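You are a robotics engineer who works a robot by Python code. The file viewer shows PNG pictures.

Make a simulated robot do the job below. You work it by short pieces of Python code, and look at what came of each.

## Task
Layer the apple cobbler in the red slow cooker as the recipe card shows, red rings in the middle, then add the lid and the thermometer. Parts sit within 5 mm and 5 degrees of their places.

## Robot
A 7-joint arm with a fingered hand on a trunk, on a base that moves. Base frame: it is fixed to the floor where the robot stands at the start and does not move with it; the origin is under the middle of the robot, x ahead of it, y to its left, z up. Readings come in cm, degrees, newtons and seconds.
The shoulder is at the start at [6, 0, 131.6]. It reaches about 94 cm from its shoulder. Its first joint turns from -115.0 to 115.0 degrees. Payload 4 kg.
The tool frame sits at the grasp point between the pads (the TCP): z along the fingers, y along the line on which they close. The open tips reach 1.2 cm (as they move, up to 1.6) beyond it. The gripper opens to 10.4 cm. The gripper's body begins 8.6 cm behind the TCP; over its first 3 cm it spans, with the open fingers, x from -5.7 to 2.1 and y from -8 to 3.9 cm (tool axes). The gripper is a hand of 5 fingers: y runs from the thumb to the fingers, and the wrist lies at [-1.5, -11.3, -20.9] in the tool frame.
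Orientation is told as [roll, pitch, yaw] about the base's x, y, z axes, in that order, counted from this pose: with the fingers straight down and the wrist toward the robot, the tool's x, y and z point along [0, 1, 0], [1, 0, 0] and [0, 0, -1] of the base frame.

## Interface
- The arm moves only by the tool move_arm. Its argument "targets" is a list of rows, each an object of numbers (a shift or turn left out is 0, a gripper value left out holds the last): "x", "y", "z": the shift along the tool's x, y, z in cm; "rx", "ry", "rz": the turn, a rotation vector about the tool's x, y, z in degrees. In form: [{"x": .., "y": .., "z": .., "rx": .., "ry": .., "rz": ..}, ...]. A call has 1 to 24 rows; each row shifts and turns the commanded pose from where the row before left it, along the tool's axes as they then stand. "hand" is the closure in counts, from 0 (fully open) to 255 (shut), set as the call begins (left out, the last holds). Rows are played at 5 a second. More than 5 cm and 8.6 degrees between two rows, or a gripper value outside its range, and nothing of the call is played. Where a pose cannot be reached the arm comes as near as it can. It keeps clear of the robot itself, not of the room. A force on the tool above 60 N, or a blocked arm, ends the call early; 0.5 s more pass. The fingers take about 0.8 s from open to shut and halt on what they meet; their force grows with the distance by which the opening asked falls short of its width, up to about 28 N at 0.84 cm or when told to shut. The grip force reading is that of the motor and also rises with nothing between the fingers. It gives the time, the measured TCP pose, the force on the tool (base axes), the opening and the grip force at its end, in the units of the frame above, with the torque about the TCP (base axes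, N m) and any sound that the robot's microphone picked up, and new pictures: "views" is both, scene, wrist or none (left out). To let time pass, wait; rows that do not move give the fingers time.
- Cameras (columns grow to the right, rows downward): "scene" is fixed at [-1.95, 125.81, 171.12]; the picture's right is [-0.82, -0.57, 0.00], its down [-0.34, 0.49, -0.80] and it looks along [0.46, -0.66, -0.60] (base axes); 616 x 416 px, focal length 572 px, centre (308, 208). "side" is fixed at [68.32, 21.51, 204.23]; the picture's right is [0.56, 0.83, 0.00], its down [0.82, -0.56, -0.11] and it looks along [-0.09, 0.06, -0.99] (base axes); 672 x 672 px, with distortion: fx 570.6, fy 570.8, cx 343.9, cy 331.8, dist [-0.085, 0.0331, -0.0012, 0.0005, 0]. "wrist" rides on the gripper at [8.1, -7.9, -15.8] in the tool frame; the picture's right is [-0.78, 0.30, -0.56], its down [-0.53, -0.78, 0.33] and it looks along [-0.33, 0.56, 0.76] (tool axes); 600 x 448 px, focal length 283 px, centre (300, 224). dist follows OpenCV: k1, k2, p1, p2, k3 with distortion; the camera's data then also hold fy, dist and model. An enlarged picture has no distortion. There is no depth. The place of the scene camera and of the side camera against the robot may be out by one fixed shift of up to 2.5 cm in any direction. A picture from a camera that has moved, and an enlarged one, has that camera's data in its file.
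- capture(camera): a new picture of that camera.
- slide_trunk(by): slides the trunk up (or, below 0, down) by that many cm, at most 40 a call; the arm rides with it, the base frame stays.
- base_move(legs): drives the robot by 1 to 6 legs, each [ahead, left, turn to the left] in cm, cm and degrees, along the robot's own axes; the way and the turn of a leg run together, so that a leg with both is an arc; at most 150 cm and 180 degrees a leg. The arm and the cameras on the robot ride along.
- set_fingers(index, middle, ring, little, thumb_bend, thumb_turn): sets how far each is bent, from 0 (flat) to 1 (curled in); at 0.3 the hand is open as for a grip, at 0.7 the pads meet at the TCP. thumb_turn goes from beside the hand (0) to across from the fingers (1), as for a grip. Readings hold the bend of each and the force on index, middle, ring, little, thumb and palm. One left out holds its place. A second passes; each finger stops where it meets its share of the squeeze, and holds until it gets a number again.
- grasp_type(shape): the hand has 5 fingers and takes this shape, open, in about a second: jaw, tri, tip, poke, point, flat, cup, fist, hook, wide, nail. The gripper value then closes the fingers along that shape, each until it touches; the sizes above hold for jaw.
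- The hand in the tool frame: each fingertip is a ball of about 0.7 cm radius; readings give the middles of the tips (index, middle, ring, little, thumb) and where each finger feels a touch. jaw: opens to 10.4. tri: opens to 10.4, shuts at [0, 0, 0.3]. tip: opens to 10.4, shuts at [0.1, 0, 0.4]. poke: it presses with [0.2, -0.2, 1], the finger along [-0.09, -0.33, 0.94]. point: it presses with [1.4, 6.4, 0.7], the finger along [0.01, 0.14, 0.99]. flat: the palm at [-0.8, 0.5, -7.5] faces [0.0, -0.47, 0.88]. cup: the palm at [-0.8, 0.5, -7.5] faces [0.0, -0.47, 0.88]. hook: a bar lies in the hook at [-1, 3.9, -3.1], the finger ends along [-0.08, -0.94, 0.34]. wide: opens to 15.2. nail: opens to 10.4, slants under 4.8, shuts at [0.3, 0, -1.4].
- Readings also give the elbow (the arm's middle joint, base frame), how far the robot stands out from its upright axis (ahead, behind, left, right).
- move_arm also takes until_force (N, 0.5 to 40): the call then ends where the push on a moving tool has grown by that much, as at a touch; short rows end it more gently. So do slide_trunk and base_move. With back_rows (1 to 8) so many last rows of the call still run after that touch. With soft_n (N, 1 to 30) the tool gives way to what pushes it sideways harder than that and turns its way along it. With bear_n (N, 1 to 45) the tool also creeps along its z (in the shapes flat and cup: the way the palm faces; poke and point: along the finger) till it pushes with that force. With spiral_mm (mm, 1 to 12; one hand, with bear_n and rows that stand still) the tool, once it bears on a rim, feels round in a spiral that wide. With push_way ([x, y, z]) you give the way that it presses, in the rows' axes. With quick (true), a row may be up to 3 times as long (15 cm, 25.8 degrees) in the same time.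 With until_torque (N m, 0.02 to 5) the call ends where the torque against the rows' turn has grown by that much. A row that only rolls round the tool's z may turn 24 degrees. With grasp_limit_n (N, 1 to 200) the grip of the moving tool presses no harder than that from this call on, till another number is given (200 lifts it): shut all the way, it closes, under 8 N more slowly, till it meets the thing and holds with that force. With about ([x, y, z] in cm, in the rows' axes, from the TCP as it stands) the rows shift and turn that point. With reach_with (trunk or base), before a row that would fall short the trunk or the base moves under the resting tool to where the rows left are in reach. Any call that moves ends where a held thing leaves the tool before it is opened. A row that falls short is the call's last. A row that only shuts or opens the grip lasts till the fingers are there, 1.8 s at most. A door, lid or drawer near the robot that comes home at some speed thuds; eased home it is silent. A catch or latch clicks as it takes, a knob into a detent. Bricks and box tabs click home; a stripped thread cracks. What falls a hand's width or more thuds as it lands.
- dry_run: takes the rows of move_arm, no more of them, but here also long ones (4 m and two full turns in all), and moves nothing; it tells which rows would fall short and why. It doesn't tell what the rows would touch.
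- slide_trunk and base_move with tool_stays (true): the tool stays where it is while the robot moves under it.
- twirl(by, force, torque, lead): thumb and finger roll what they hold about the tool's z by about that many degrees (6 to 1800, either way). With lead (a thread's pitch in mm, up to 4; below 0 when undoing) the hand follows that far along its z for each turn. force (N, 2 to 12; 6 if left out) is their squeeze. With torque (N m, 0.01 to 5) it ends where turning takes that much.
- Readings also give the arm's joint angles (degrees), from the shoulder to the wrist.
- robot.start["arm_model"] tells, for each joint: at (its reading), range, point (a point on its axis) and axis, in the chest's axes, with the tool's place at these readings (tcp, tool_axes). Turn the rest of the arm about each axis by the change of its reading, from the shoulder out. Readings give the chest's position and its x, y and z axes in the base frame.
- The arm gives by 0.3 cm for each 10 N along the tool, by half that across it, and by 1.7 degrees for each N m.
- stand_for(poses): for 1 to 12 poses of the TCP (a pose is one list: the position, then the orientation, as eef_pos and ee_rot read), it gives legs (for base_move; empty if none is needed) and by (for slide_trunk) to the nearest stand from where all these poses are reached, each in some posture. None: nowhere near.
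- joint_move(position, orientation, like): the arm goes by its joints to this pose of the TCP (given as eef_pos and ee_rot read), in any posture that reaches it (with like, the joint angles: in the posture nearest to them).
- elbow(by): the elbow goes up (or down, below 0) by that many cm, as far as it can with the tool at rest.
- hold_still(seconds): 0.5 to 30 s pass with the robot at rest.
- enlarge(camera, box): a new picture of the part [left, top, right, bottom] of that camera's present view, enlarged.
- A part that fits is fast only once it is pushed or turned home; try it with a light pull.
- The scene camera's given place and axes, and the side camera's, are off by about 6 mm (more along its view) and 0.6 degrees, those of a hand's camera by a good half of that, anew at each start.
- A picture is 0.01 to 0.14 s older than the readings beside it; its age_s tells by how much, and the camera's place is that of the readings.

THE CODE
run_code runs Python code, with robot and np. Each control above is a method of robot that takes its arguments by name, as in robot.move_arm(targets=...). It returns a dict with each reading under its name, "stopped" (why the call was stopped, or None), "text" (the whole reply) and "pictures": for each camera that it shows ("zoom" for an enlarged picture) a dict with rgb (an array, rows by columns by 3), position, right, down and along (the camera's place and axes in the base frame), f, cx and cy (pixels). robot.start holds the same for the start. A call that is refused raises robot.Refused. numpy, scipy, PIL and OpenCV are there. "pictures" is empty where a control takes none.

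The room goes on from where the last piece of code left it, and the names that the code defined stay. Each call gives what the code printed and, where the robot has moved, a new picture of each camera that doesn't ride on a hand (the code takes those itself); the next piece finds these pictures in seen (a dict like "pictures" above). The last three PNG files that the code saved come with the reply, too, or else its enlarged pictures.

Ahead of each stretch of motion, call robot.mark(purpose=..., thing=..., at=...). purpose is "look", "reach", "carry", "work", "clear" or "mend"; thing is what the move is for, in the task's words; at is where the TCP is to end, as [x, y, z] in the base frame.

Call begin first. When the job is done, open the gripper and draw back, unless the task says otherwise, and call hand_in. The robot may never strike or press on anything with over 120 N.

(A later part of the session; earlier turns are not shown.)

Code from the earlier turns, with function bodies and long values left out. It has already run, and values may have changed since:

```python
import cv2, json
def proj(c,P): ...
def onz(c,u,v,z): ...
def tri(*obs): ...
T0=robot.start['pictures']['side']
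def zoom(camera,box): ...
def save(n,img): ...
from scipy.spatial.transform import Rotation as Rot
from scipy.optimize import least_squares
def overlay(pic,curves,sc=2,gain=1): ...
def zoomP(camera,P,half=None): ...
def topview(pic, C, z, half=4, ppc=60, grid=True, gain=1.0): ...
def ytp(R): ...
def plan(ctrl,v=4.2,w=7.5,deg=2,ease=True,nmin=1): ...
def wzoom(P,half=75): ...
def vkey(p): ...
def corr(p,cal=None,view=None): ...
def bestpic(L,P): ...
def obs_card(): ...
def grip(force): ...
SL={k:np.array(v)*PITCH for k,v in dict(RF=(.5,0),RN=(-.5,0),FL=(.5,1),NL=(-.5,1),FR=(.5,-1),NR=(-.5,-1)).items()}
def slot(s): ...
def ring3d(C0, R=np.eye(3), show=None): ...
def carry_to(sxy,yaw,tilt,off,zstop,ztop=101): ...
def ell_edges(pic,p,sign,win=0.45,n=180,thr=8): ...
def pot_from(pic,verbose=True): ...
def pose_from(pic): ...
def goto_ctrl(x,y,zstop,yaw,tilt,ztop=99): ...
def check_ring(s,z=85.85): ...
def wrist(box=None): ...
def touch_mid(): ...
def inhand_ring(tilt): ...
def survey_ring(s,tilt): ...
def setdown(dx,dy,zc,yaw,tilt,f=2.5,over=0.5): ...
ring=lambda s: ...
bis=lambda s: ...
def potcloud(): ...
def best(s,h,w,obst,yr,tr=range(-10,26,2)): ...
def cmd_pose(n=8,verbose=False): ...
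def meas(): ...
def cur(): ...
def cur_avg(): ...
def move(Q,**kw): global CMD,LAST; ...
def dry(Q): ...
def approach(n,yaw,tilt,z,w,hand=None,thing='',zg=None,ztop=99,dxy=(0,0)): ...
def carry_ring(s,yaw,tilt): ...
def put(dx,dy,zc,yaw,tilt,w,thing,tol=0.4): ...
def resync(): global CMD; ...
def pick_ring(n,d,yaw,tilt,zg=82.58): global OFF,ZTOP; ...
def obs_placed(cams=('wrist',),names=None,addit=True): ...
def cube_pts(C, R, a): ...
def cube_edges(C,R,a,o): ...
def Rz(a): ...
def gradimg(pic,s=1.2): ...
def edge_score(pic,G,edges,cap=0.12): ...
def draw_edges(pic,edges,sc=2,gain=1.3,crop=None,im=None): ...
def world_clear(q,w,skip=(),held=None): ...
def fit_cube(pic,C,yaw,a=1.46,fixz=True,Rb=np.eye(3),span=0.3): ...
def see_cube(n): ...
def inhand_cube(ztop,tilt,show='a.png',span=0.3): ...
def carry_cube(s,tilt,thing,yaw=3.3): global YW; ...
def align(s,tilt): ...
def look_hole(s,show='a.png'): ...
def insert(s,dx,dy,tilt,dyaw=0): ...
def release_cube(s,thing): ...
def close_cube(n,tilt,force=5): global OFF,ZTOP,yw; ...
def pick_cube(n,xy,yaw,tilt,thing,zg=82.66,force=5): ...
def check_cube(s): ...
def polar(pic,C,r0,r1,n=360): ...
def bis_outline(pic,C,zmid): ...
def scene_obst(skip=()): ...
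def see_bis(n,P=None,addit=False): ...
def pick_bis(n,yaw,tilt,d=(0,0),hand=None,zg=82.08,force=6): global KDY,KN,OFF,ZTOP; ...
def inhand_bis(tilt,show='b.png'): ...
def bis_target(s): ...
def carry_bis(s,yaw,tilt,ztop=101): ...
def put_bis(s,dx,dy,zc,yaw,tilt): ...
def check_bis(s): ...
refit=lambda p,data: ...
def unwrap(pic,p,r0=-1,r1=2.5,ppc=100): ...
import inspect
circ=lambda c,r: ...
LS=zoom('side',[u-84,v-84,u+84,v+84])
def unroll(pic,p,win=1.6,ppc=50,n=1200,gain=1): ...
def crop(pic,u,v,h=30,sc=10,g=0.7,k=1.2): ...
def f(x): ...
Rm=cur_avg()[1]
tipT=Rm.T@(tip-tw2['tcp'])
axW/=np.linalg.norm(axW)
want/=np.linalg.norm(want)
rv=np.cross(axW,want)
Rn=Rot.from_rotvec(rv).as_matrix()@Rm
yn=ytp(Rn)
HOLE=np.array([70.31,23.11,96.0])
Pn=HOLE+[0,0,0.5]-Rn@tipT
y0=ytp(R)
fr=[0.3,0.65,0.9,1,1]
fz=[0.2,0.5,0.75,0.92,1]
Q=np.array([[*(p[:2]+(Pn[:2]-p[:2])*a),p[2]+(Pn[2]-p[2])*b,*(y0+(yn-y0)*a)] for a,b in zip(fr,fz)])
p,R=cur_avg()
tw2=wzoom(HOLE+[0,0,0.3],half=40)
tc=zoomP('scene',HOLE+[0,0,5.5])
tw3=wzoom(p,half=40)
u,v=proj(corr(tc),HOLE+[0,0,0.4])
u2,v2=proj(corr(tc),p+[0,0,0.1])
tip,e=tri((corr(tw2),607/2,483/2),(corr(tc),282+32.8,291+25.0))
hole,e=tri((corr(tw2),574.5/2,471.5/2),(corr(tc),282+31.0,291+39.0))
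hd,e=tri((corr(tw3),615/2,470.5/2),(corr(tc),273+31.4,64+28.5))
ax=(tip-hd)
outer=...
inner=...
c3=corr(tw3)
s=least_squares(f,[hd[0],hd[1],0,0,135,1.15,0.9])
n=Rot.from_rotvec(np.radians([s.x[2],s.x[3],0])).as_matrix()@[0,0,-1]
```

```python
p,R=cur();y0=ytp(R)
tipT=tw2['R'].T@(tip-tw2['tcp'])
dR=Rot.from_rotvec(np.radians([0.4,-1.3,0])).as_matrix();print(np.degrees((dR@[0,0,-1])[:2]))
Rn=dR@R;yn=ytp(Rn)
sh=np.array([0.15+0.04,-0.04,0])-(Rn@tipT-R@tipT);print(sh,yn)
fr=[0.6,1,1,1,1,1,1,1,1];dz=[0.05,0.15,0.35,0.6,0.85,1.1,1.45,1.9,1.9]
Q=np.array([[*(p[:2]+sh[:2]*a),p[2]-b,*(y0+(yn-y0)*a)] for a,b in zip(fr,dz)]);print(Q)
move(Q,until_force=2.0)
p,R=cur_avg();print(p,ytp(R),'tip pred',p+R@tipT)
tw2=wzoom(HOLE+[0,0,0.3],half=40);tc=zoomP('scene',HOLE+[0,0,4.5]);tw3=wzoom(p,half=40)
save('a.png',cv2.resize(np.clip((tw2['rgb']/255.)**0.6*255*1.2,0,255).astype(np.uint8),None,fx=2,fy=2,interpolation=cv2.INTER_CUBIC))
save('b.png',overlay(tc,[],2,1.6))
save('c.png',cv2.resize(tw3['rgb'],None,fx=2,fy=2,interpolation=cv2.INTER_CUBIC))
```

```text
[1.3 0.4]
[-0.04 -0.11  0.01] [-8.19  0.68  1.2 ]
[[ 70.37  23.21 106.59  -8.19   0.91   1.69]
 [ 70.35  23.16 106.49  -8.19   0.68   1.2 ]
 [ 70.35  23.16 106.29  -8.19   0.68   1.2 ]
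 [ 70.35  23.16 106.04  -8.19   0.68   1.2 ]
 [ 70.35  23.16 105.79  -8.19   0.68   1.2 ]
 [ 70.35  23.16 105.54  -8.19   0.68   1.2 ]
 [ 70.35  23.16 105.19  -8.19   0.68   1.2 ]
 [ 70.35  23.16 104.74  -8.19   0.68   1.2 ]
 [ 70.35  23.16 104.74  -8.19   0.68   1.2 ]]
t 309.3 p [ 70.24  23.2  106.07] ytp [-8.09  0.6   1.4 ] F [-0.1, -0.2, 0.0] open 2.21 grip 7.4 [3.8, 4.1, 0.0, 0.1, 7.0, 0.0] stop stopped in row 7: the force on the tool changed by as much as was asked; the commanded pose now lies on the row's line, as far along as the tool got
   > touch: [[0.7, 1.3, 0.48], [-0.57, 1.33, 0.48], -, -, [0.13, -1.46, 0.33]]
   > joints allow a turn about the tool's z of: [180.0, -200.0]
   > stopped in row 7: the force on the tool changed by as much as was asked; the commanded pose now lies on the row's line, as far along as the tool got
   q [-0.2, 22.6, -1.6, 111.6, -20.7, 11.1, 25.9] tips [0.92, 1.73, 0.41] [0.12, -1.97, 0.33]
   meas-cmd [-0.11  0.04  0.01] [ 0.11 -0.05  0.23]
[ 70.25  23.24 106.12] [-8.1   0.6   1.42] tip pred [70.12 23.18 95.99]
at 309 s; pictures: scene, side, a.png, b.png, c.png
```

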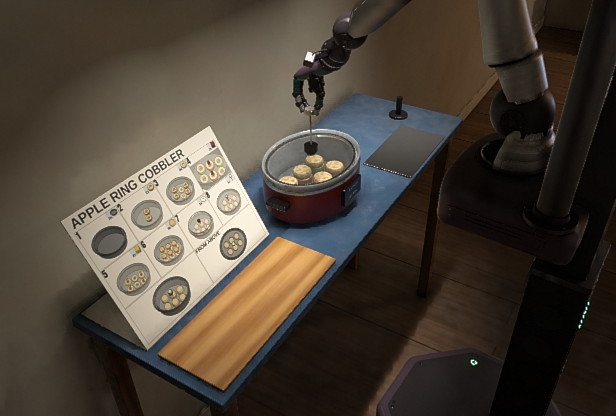

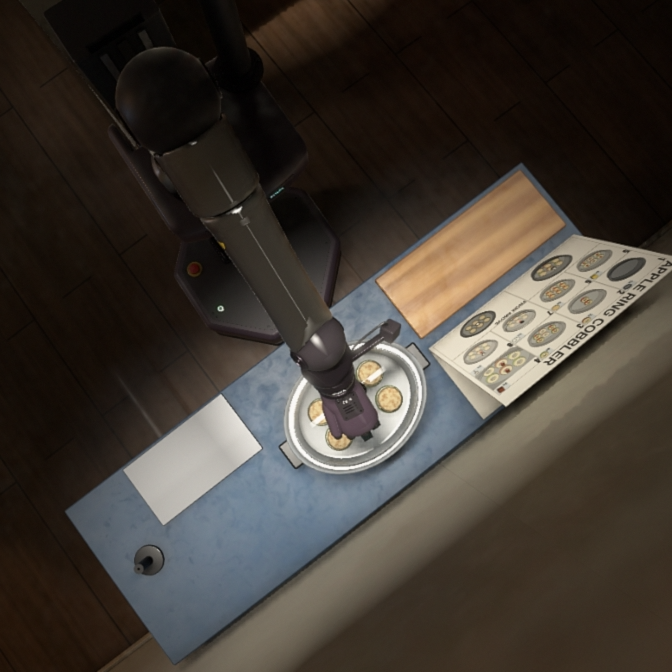

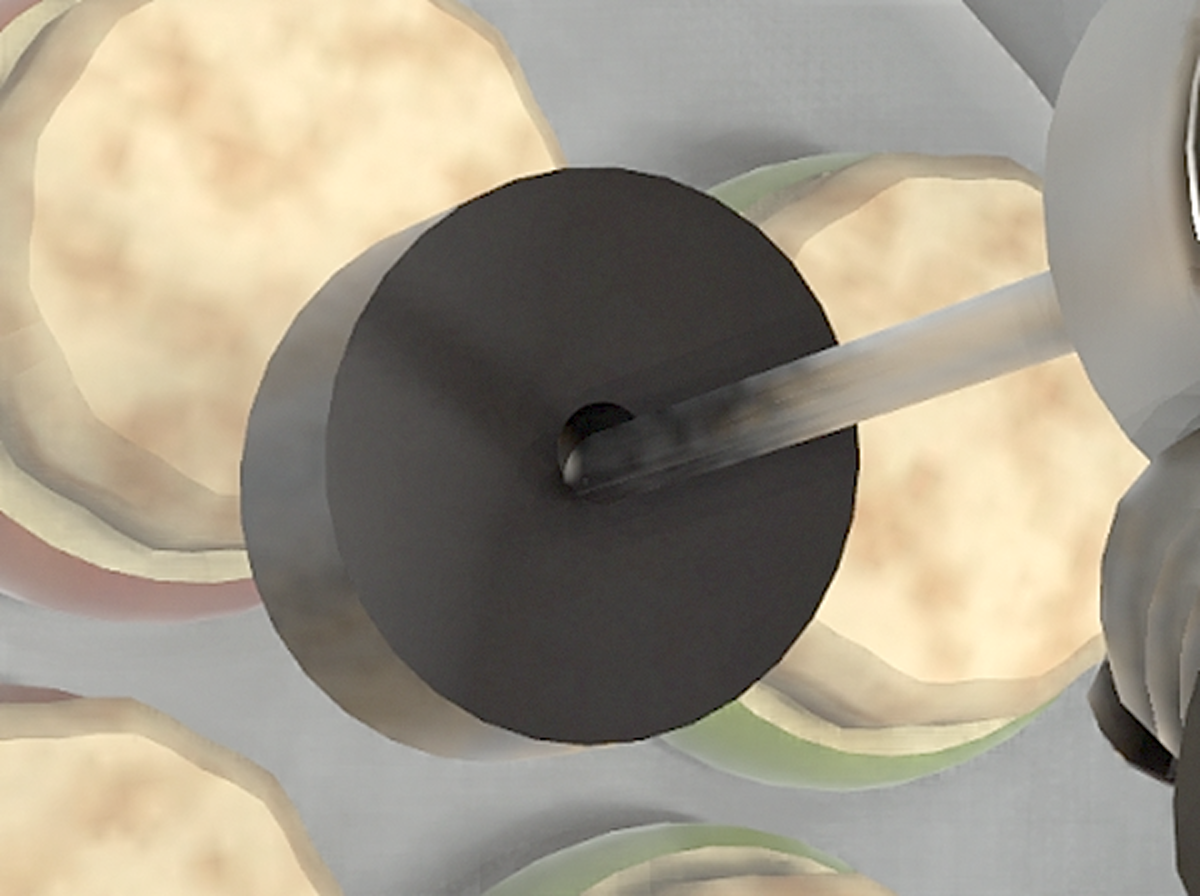

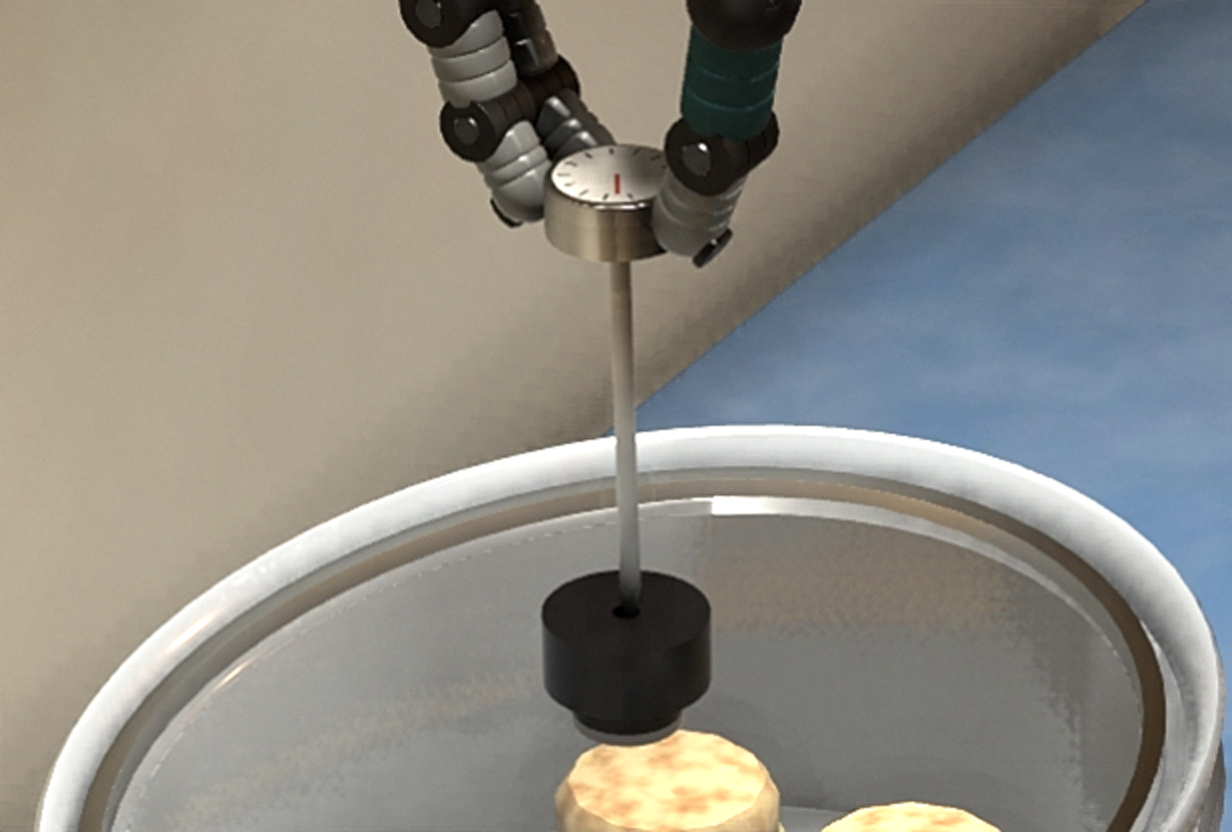

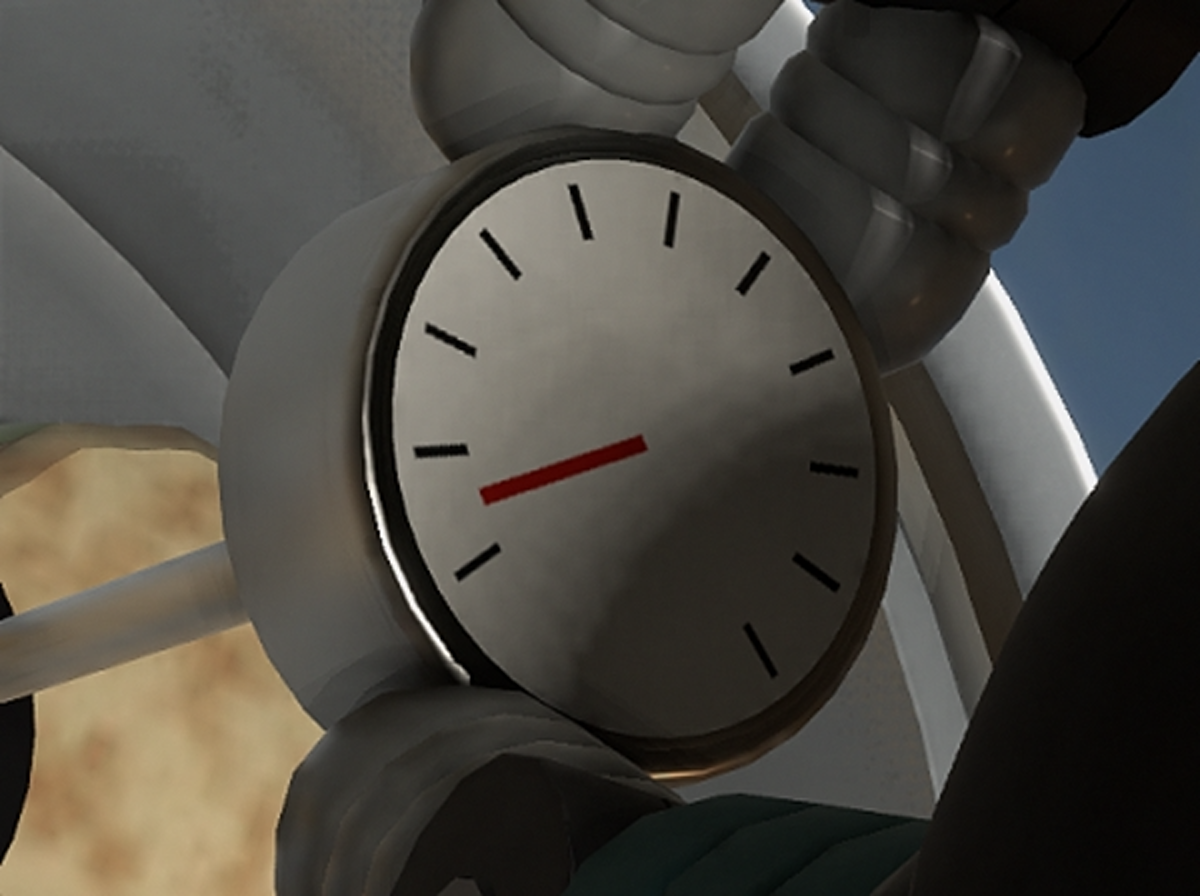

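```python
c2=corr(tw2);off=onz(c2,602/2,450/2,96.0)-onz(c2,578/2,467/2,96.0);print(off)
p,R=cur();y0=ytp(R);print(p,y0)
sh=off[:2]*1.0+[0.03,0]
fr=[0.6,1,1,1,1,1,1,1];dz=[-0.08,-0.08,0.05,0.25,0.5,0.85,1.3,1.3]
Q=np.array([[*(p[:2]+sh*a),p[2]-b,*y0] for a,b in zip(fr,dz)]);print(Q)
move(Q,until_force=2.5)
p,R=cur_avg();print(p,ytp(R),'tip pred',p+R@tipT)
tw2=wzoom(HOLE+[0,0,0.3],half=40);tc=zoomP('scene',HOLE+[0,0,4.0]);tw3=wzoom(p,half=40)
save('a.png',cv2.resize(np.clip((tw2['rgb']/255.)**0.6*255*1.2,0,255).astype(np.uint8),None,fx=2,fy=2,interpolation=cv2.INTER_CUBIC))
save('b.png',overlay(tc,[],2,1.6))
```

```text
[ 0.15 -0.12  0.  ]
[ 70.35  23.16 106.06] [-8.2   0.65  1.17]
[[ 70.46  23.09 106.14  -8.2    0.65   1.17]
 [ 70.53  23.04 106.14  -8.2    0.65   1.17]
 [ 70.53  23.04 106.01  -8.2    0.65   1.17]
 [ 70.53  23.04 105.81  -8.2    0.65   1.17]
 [ 70.53  23.04 105.56  -8.2    0.65   1.17]
 [ 70.53  23.04 105.21  -8.2    0.65   1.17]
 [ 70.53  23.04 104.76  -8.2    0.65   1.17]
 [ 70.53  23.04 104.76  -8.2    0.65   1.17]]
t 311.2 p [ 70.5   23.01 104.81] ytp [-8.09  0.6   1.4 ] F [-0.4, 0.5, -0.2] open 2.26 grip 8.0 [4.5, 4.2, 0.1, 0.1, 7.2, 0.0] stop None
   > touch: [[0.61, 1.26, 0.29], [-0.54, 1.25, 0.46], -, -, [0.03, -1.45, 0.35]]
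   > joints allow a turn about the tool's z of: [180.0, -200.0]
   q [-1.0, 24.4, -2.8, 111.6, -21.0, 9.2, 26.4] tips [0.78, 1.72, 0.42] [0.12, -1.97, 0.33]
   meas-cmd [-0.02 -0.03  0.05] [ 0.08 -0.04  0.19]
[ 70.48  23.05 104.83] [-8.1   0.52  1.38] tip pred [70.37 23.   94.7 ]
at 311 s; pictures: scene, side, a.png, b.png
```

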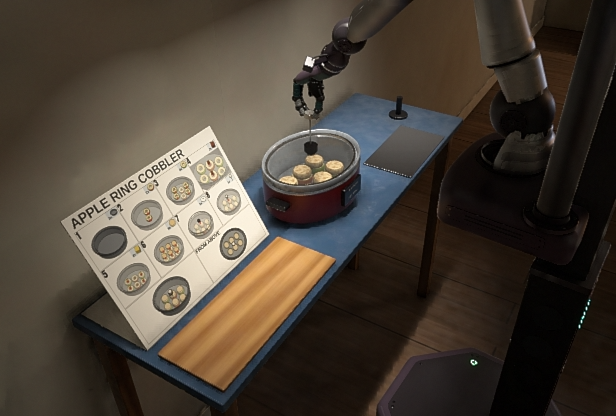

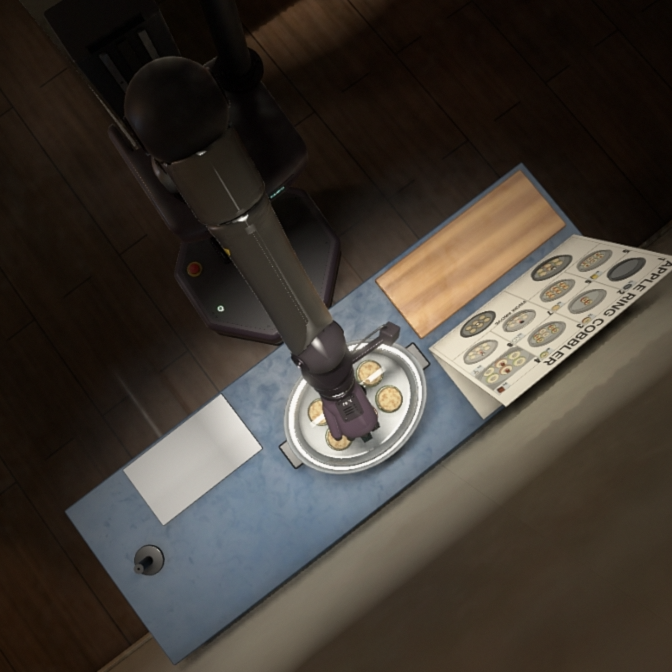

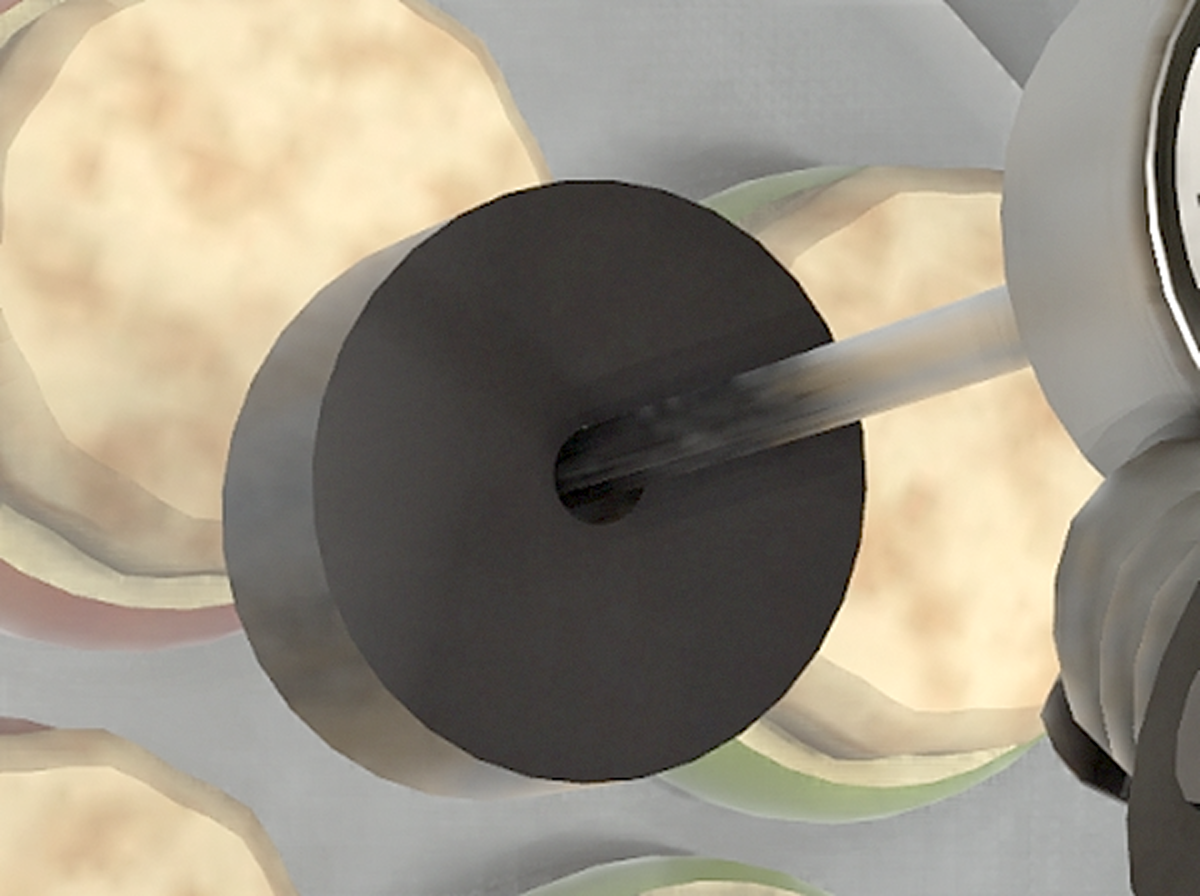

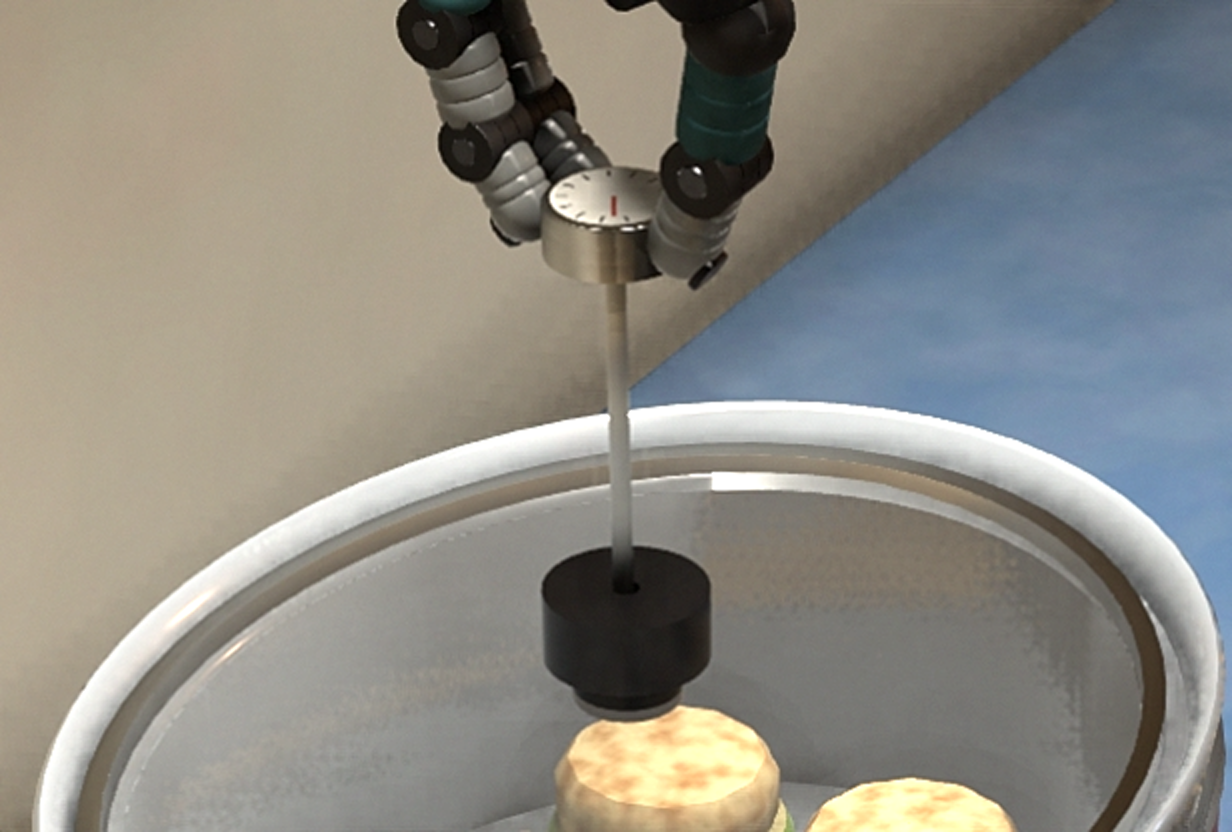

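```python
p,R=cur();y0=ytp(R);print(p,y0)
tgt=np.array([70.34,23.10]);zs_=[104.3,103.8,103.3,102.8,102.3,101.8,101.3,100.8,100.3,99.8,99.3,98.8,98.4,98.4]
Q=np.array([[*(p[:2]+(tgt-p[:2])*min(1,0.3+0.7*(i/9))),z,*y0] for i,z in enumerate(zs_)])
move(Q,until_force=3)
p,R=cur_avg();print(p,ytp(R),'tip pred',p+R@tipT)
tw2=wzoom(HOLE+[0,0,-3],half=60);tc=zoomP('scene',HOLE+[0,0,-3.0])
save('a.png',cv2.resize(np.clip((tw2['rgb']/255.)**0.8*255*1.1,0,255).astype(np.uint8),None,fx=2,fy=2,interpolation=cv2.INTER_CUBIC))
save('b.png',overlay(tc,[],2,1.2))
```

```text
[ 70.52  23.04 104.76] [-8.17  0.64  1.21]
t 314.3 p [70.48 23.03 98.31] ytp [-8.09  0.6   1.4 ] F [-0.8, 0.0, -0.8] open 2.27 grip 7.4 [4.3, 4.0, 0.0, 0.1, 7.2, 0.0] stop None
   > touch: [[0.7, 1.28, 0.36], [-0.55, 1.28, 0.43], -, -, [0.12, -1.49, 0.27]]
   > joints allow a turn about the tool's z of: [190.0, -210.0]
   q [-7.7, 33.7, -10.8, 112.9, -20.6, -1.4, 29.2] tips [0.78, 1.72, 0.42] [0.12, -1.97, 0.33]
   meas-cmd [ 0.08 -0.1  -0.1 ] [0.13 0.   0.24]
[70.45 23.07 98.35] [-8.14  0.59  1.46] tip pred [70.32 23.02 88.22]
at 314 s; pictures: scene, side, a.png, b.png
```

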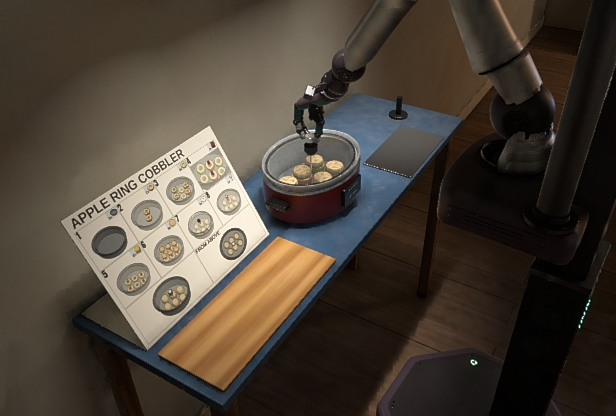

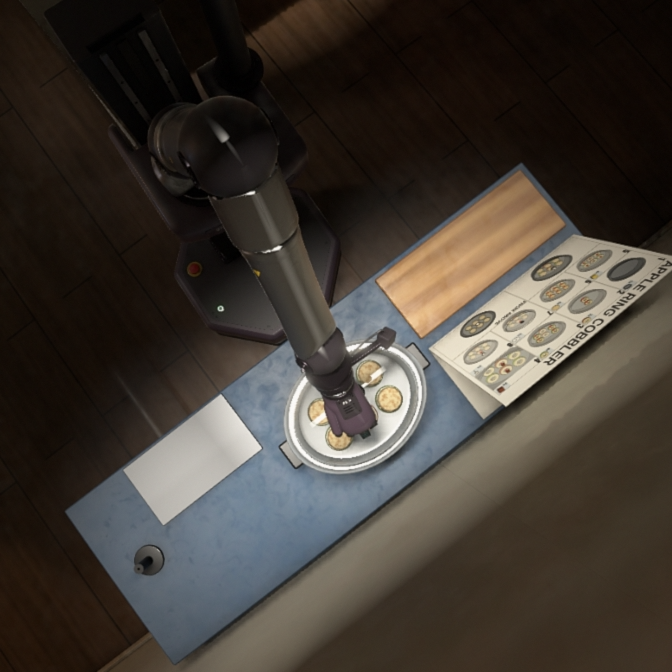

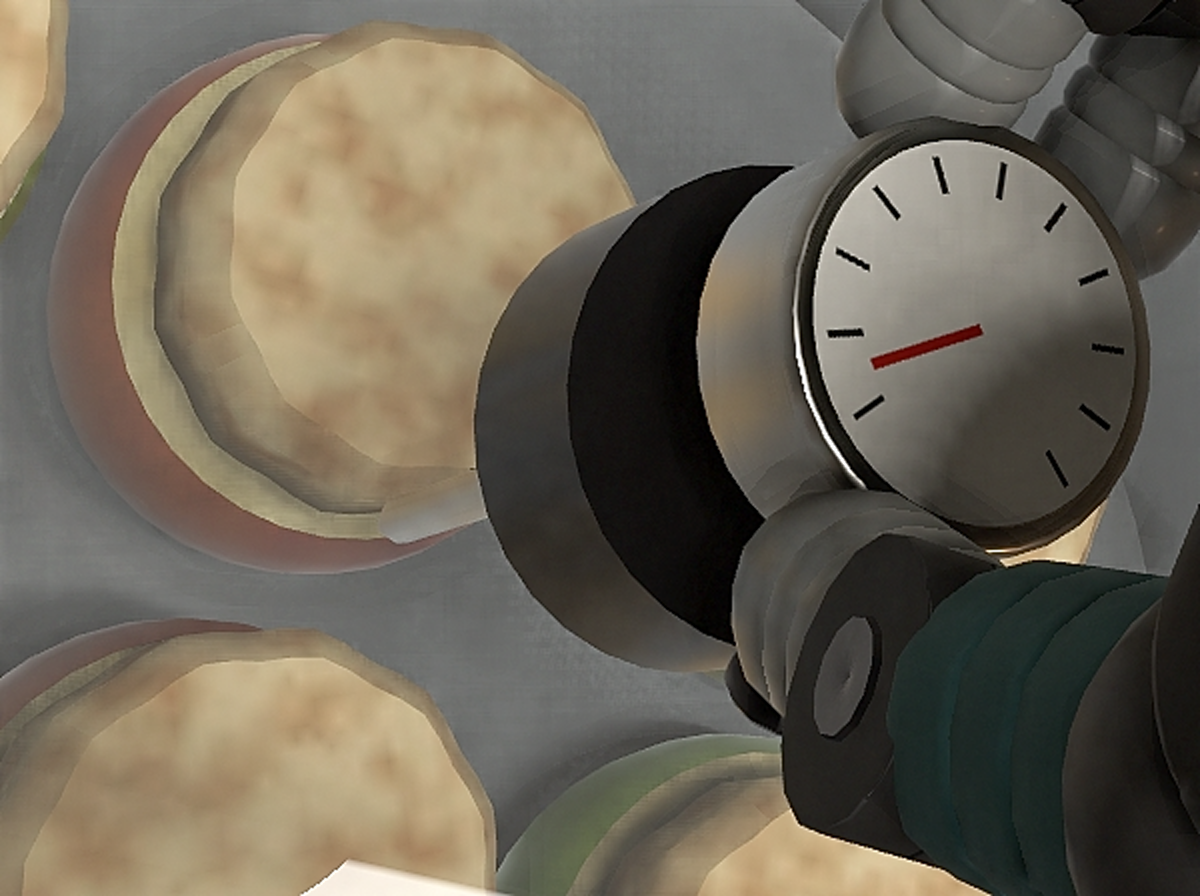

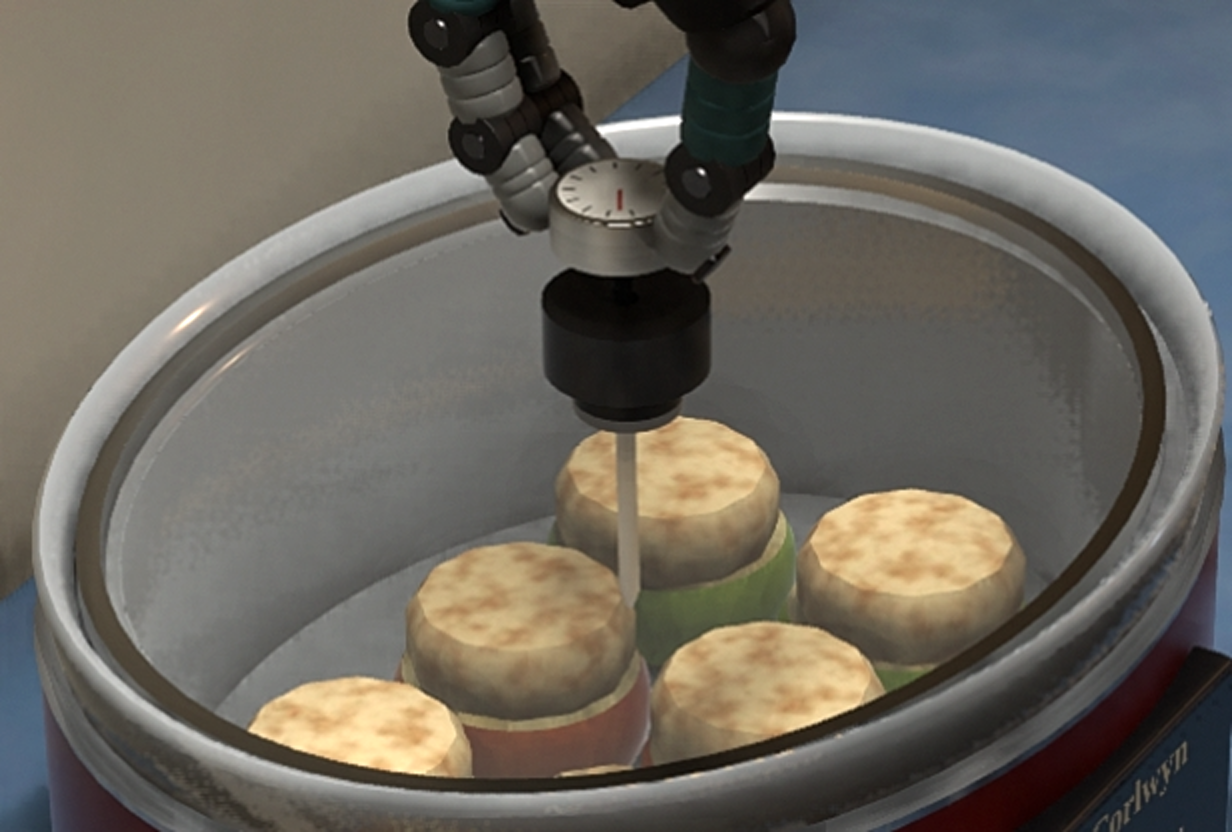

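```python
tip,e=tri((corr(tw2),392/2,525/2),(corr(tc),630/2,606/2));print('tip',tip,e)
hd,e=tri((corr(tw2),981/2,330/2),(corr(tc),620/2,189/2));print('head',hd,e,np.linalg.norm(hd-tip),np.degrees((tip-hd)[:2]/10.25))
for s in ('RF','RN'):
    try: print(s,bis_target(s))
    except Exception as ex: print(ex,list(SL))
v_=topview(LS,[70.2,23.1,0],86.9,4.5,80);
for P,col in ((tip,(255,0,0)),):
    cv2.circle(v_,(int((4.5-(P[1]-23.1))*80),int((4.5-(P[0]-70.2))*80)),17,col,1)
save('a.png',v_)
```

```text
tip [70.33 23.01 88.25] [0.03, 0.03]
head [70.41 23.09 98.57] [0.01, 0.01] 10.320787618924491 [-0.47 -0.45]
RF [73.2  23.28]
RN [66.8 22.9]
at 314 s; pictures: a.png
```

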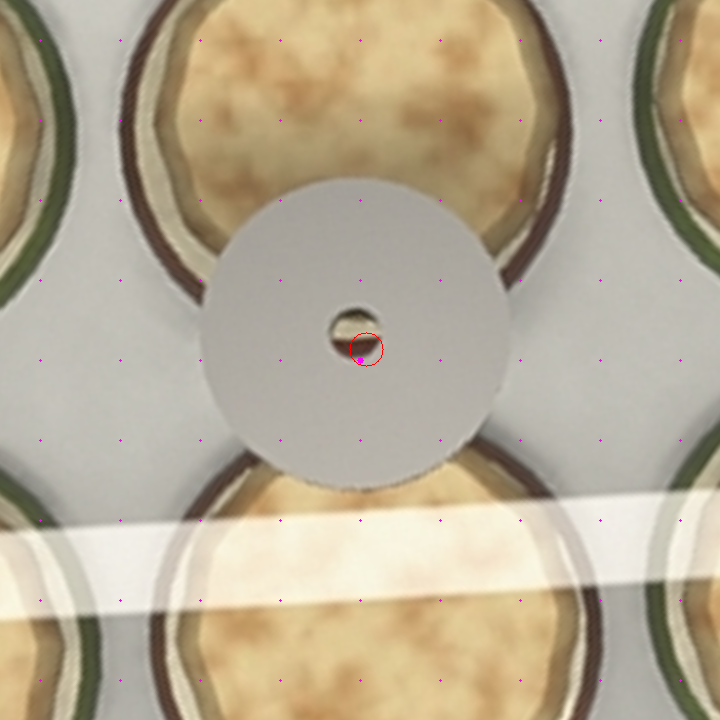

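```python
p,R=cur();y0=ytp(R);print(p,y0)
zs_=[98.0,97.6,97.3,97.1,96.95,96.8,96.7,96.7,96.7]
Q=np.array([[p[0]-0.08*min(1,(i+1)/2),p[1],z,*y0] for i,z in enumerate(zs_)])
r=move(Q,until_force=3)
p,R=cur_avg();print(p,ytp(R))
tw2=wzoom(HOLE+[0,0,-2],half=60);tc=zoomP('scene',HOLE+[0,0,-3.0])
save('a.png',cv2.resize(np.clip((tw2['rgb']/255.)**0.7*255*1.1,0,255).astype(np.uint8),None,fx=2,fy=2,interpolation=cv2.INTER_CUBIC))
save('b.png',overlay(tc,[],2,1.2));u,v=proj(corr(tc),HOLE+[0,0,0.3]);save('c.png',crop(tc,u,v,h=70,sc=6,g=.6))
```

```text
[70.4  23.13 98.41] [-8.22  0.6   1.16]
t 316.1 p [70.3  23.14 97.06] ytp [-8.09  0.6   1.4 ] F [-1.2, 0.1, 0.3] open 2.23 grip 7.3 [4.0, 4.7, 0.1, 0.0, 6.5, 0.0] stop stopped in row 6: the force on the tool changed by as much as was asked; the commanded pose now lies on the row's line, as far along as the tool got
   > touch: [[0.61, 1.22, 0.37], [-0.67, 1.29, 0.6], -, -, [0.1, -1.59, 0.27]]
   > joints allow a turn about the tool's z of: [190.0, -210.0]
   > stopped in row 6: the force on the tool changed by as much as was asked; the commanded pose now lies on the row's line, as far along as the tool got
   q [-9.1, 35.6, -12.3, 113.0, -19.8, -3.4, 29.4] tips [0.78, 1.72, 0.42] [-0.02, -2.14, 0.28]
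   meas-cmd [-0.01  0.03 -0.13] [ 0.11 -0.05  0.14]
[70.32 23.19 97.15] [-8.14  0.58  1.39]
origin 242 72
at 316 s; pictures: scene, side, a.png, b.png, c.png
```

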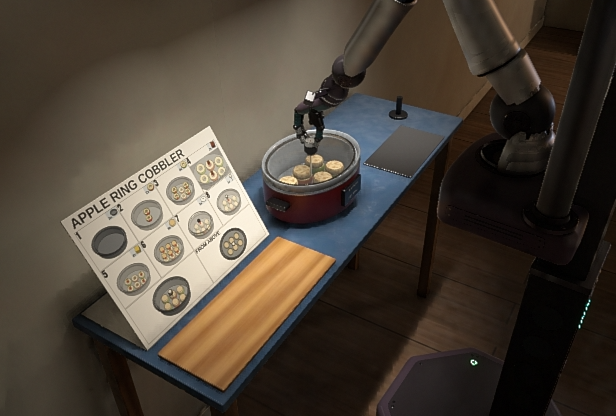

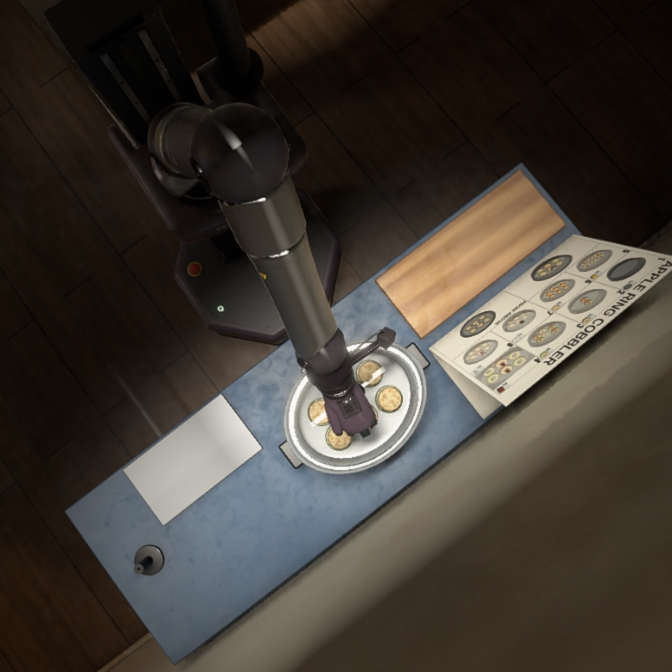

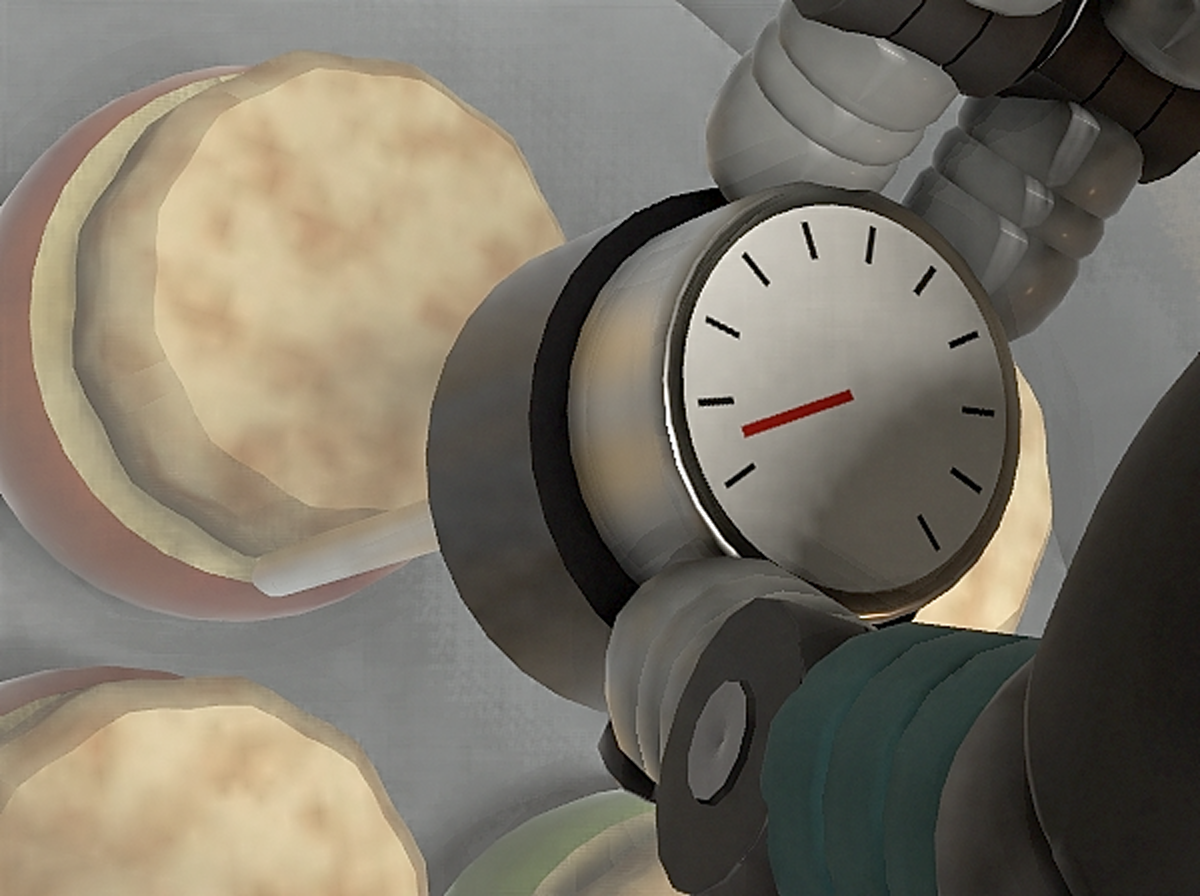

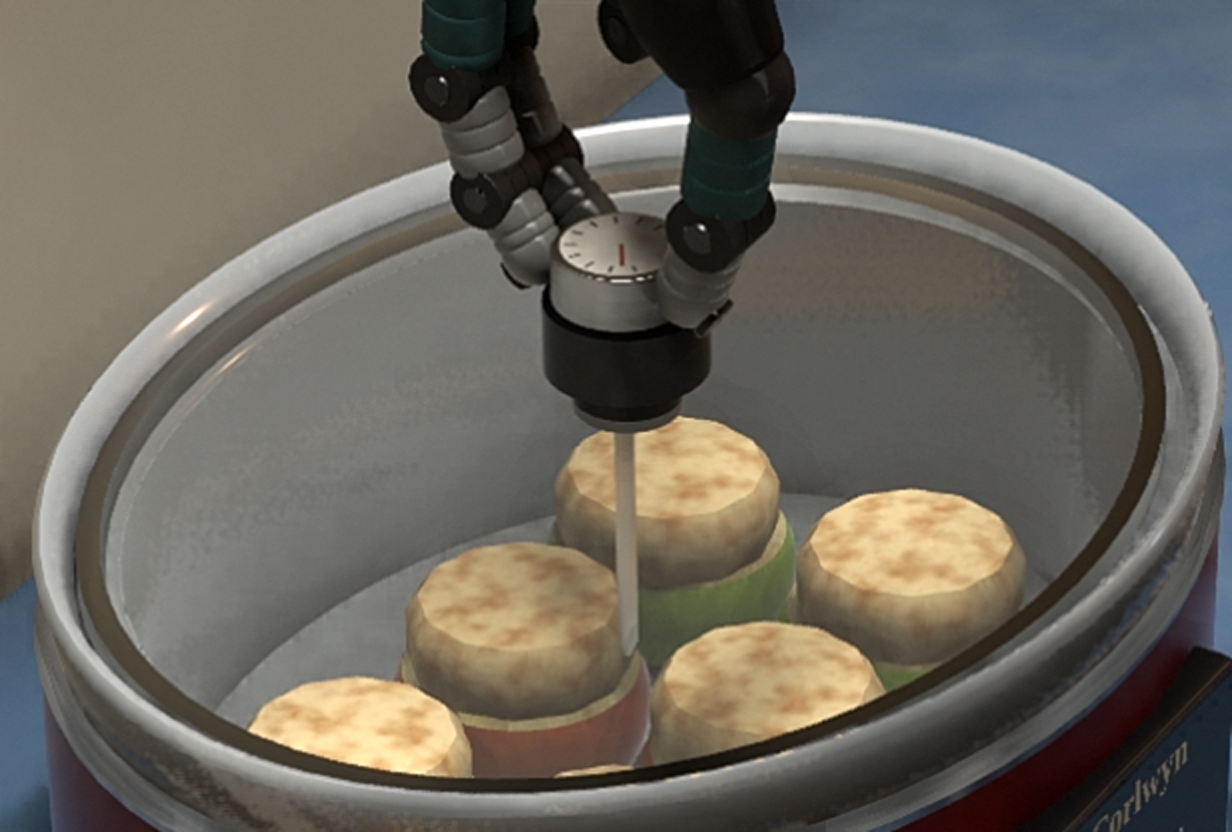

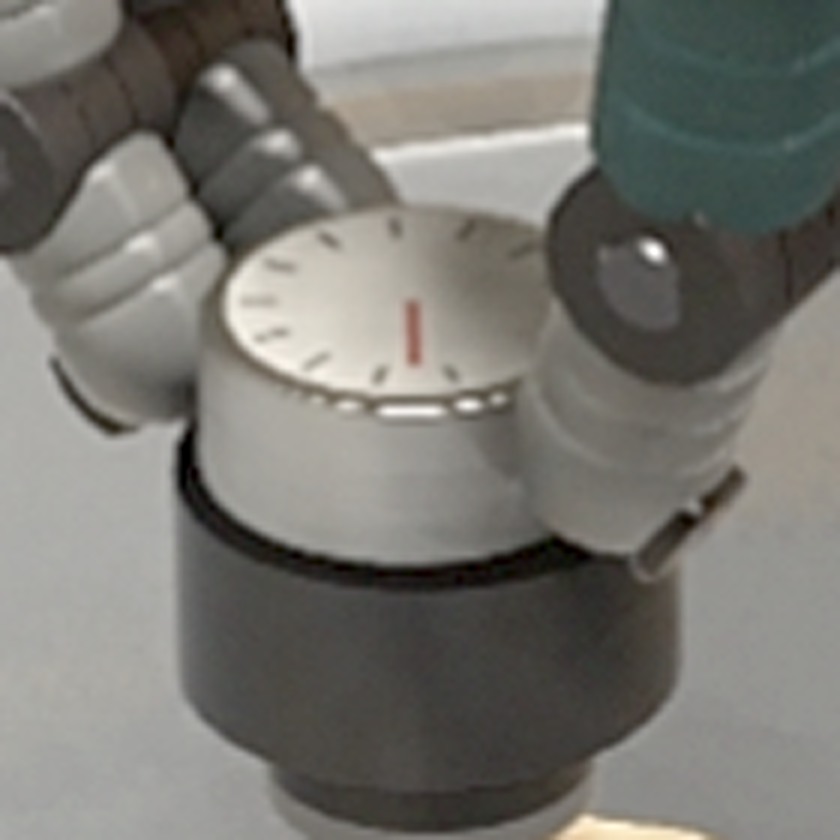

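```python
p,R=cur();y0=ytp(R)
ctrl=[[p[0],p[1],p[2]+6,y0[0],0],[p[0]-3,p[1]-0.5,108,y0[0],0],[52,20,112,y0[0],0]]
Q=plan(ctrl,v=4.0);print(Q);ok=dry(Q);print(ok)
if ok:
    robot.mark(purpose="clear",thing="thermometer",at=[52,20,112])
    move([dict(x=0)],hand=0)
    move(Q)
    u,v=proj(corr(T0),[70.06,23.08,92.5])
    LS2=zoom('side',[u-84,v-84,u+84,v+84]);LS2['kind']='side'
    tc=zoomP('scene',HOLE+[0,0,-3.0])
    save('a.png',LS2['rgb']);save('b.png',overlay(tc,[],2,1.2))
    save('c.png',np.clip(np.abs(LS2['rgb'].astype(float)-LS['rgb'])*3,0,255))
```

```text
[[ 70.26  23.1   99.12  -8.2    0.45   0.87]
 [ 69.94  23.05 102.26  -8.2    0.16   0.32]
 [ 68.83  22.86 105.56  -8.2    0.     0.  ]
 [ 66.    22.38 107.5   -8.2    0.     0.  ]
 [ 62.78  21.84 108.79  -8.2    0.     0.  ]
 [ 59.5   21.28 109.88  -8.2    0.     0.  ]
 [ 56.18  20.71 110.87  -8.2    0.     0.  ]
 [ 53.51  20.26 111.6   -8.2    0.     0.  ]
 [ 52.    20.   112.    -8.2    0.     0.  ]]
True
t 321.2 p [70.4  23.08 97.08] ytp [-8.09  0.6   1.4 ] F [0.1, 0.3, 0.0] open 9.69 grip 0.1 [0.0, 0.1, 0.0, 0.1, 0.0, 0.0] stop None
   > mean force: [-0.04, -0.22, 0.04]
   > joints allow a turn about the tool's z of: [190.0, -210.0]
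   q [-9.2, 35.5, -12.3, 113.1, -19.8, -3.5, 29.4] tips [0.85, 5.93, 0.24] [-0.01, -5.88, 0.15]
   meas-cmd [ 0.09 -0.03 -0.11] [ 0.11 -0.05  0.14]
t 323.9 p [ 51.89  20.28 112.06] ytp [-8.2  0.1 -0.1] F [0.6, 0.5, 0.0] open 9.69 grip 0.1 [0.1, 0.0, 0.1, 0.0, 0.0, 0.0] stop None
   > joints allow a turn about the tool's z of: [0.0, 0.0]
   q [12.2, -14.0, 1.2, 139.5, 6.6, 17.5, -8.4] tips [0.85, 5.93, 0.24] [-0.01, -5.88, 0.15]
   meas-cmd [-0.11  0.28  0.06] [-0.   0.1 -0.1]
at 325 s; pictures: scene, side, a.png, b.png, c.png
```

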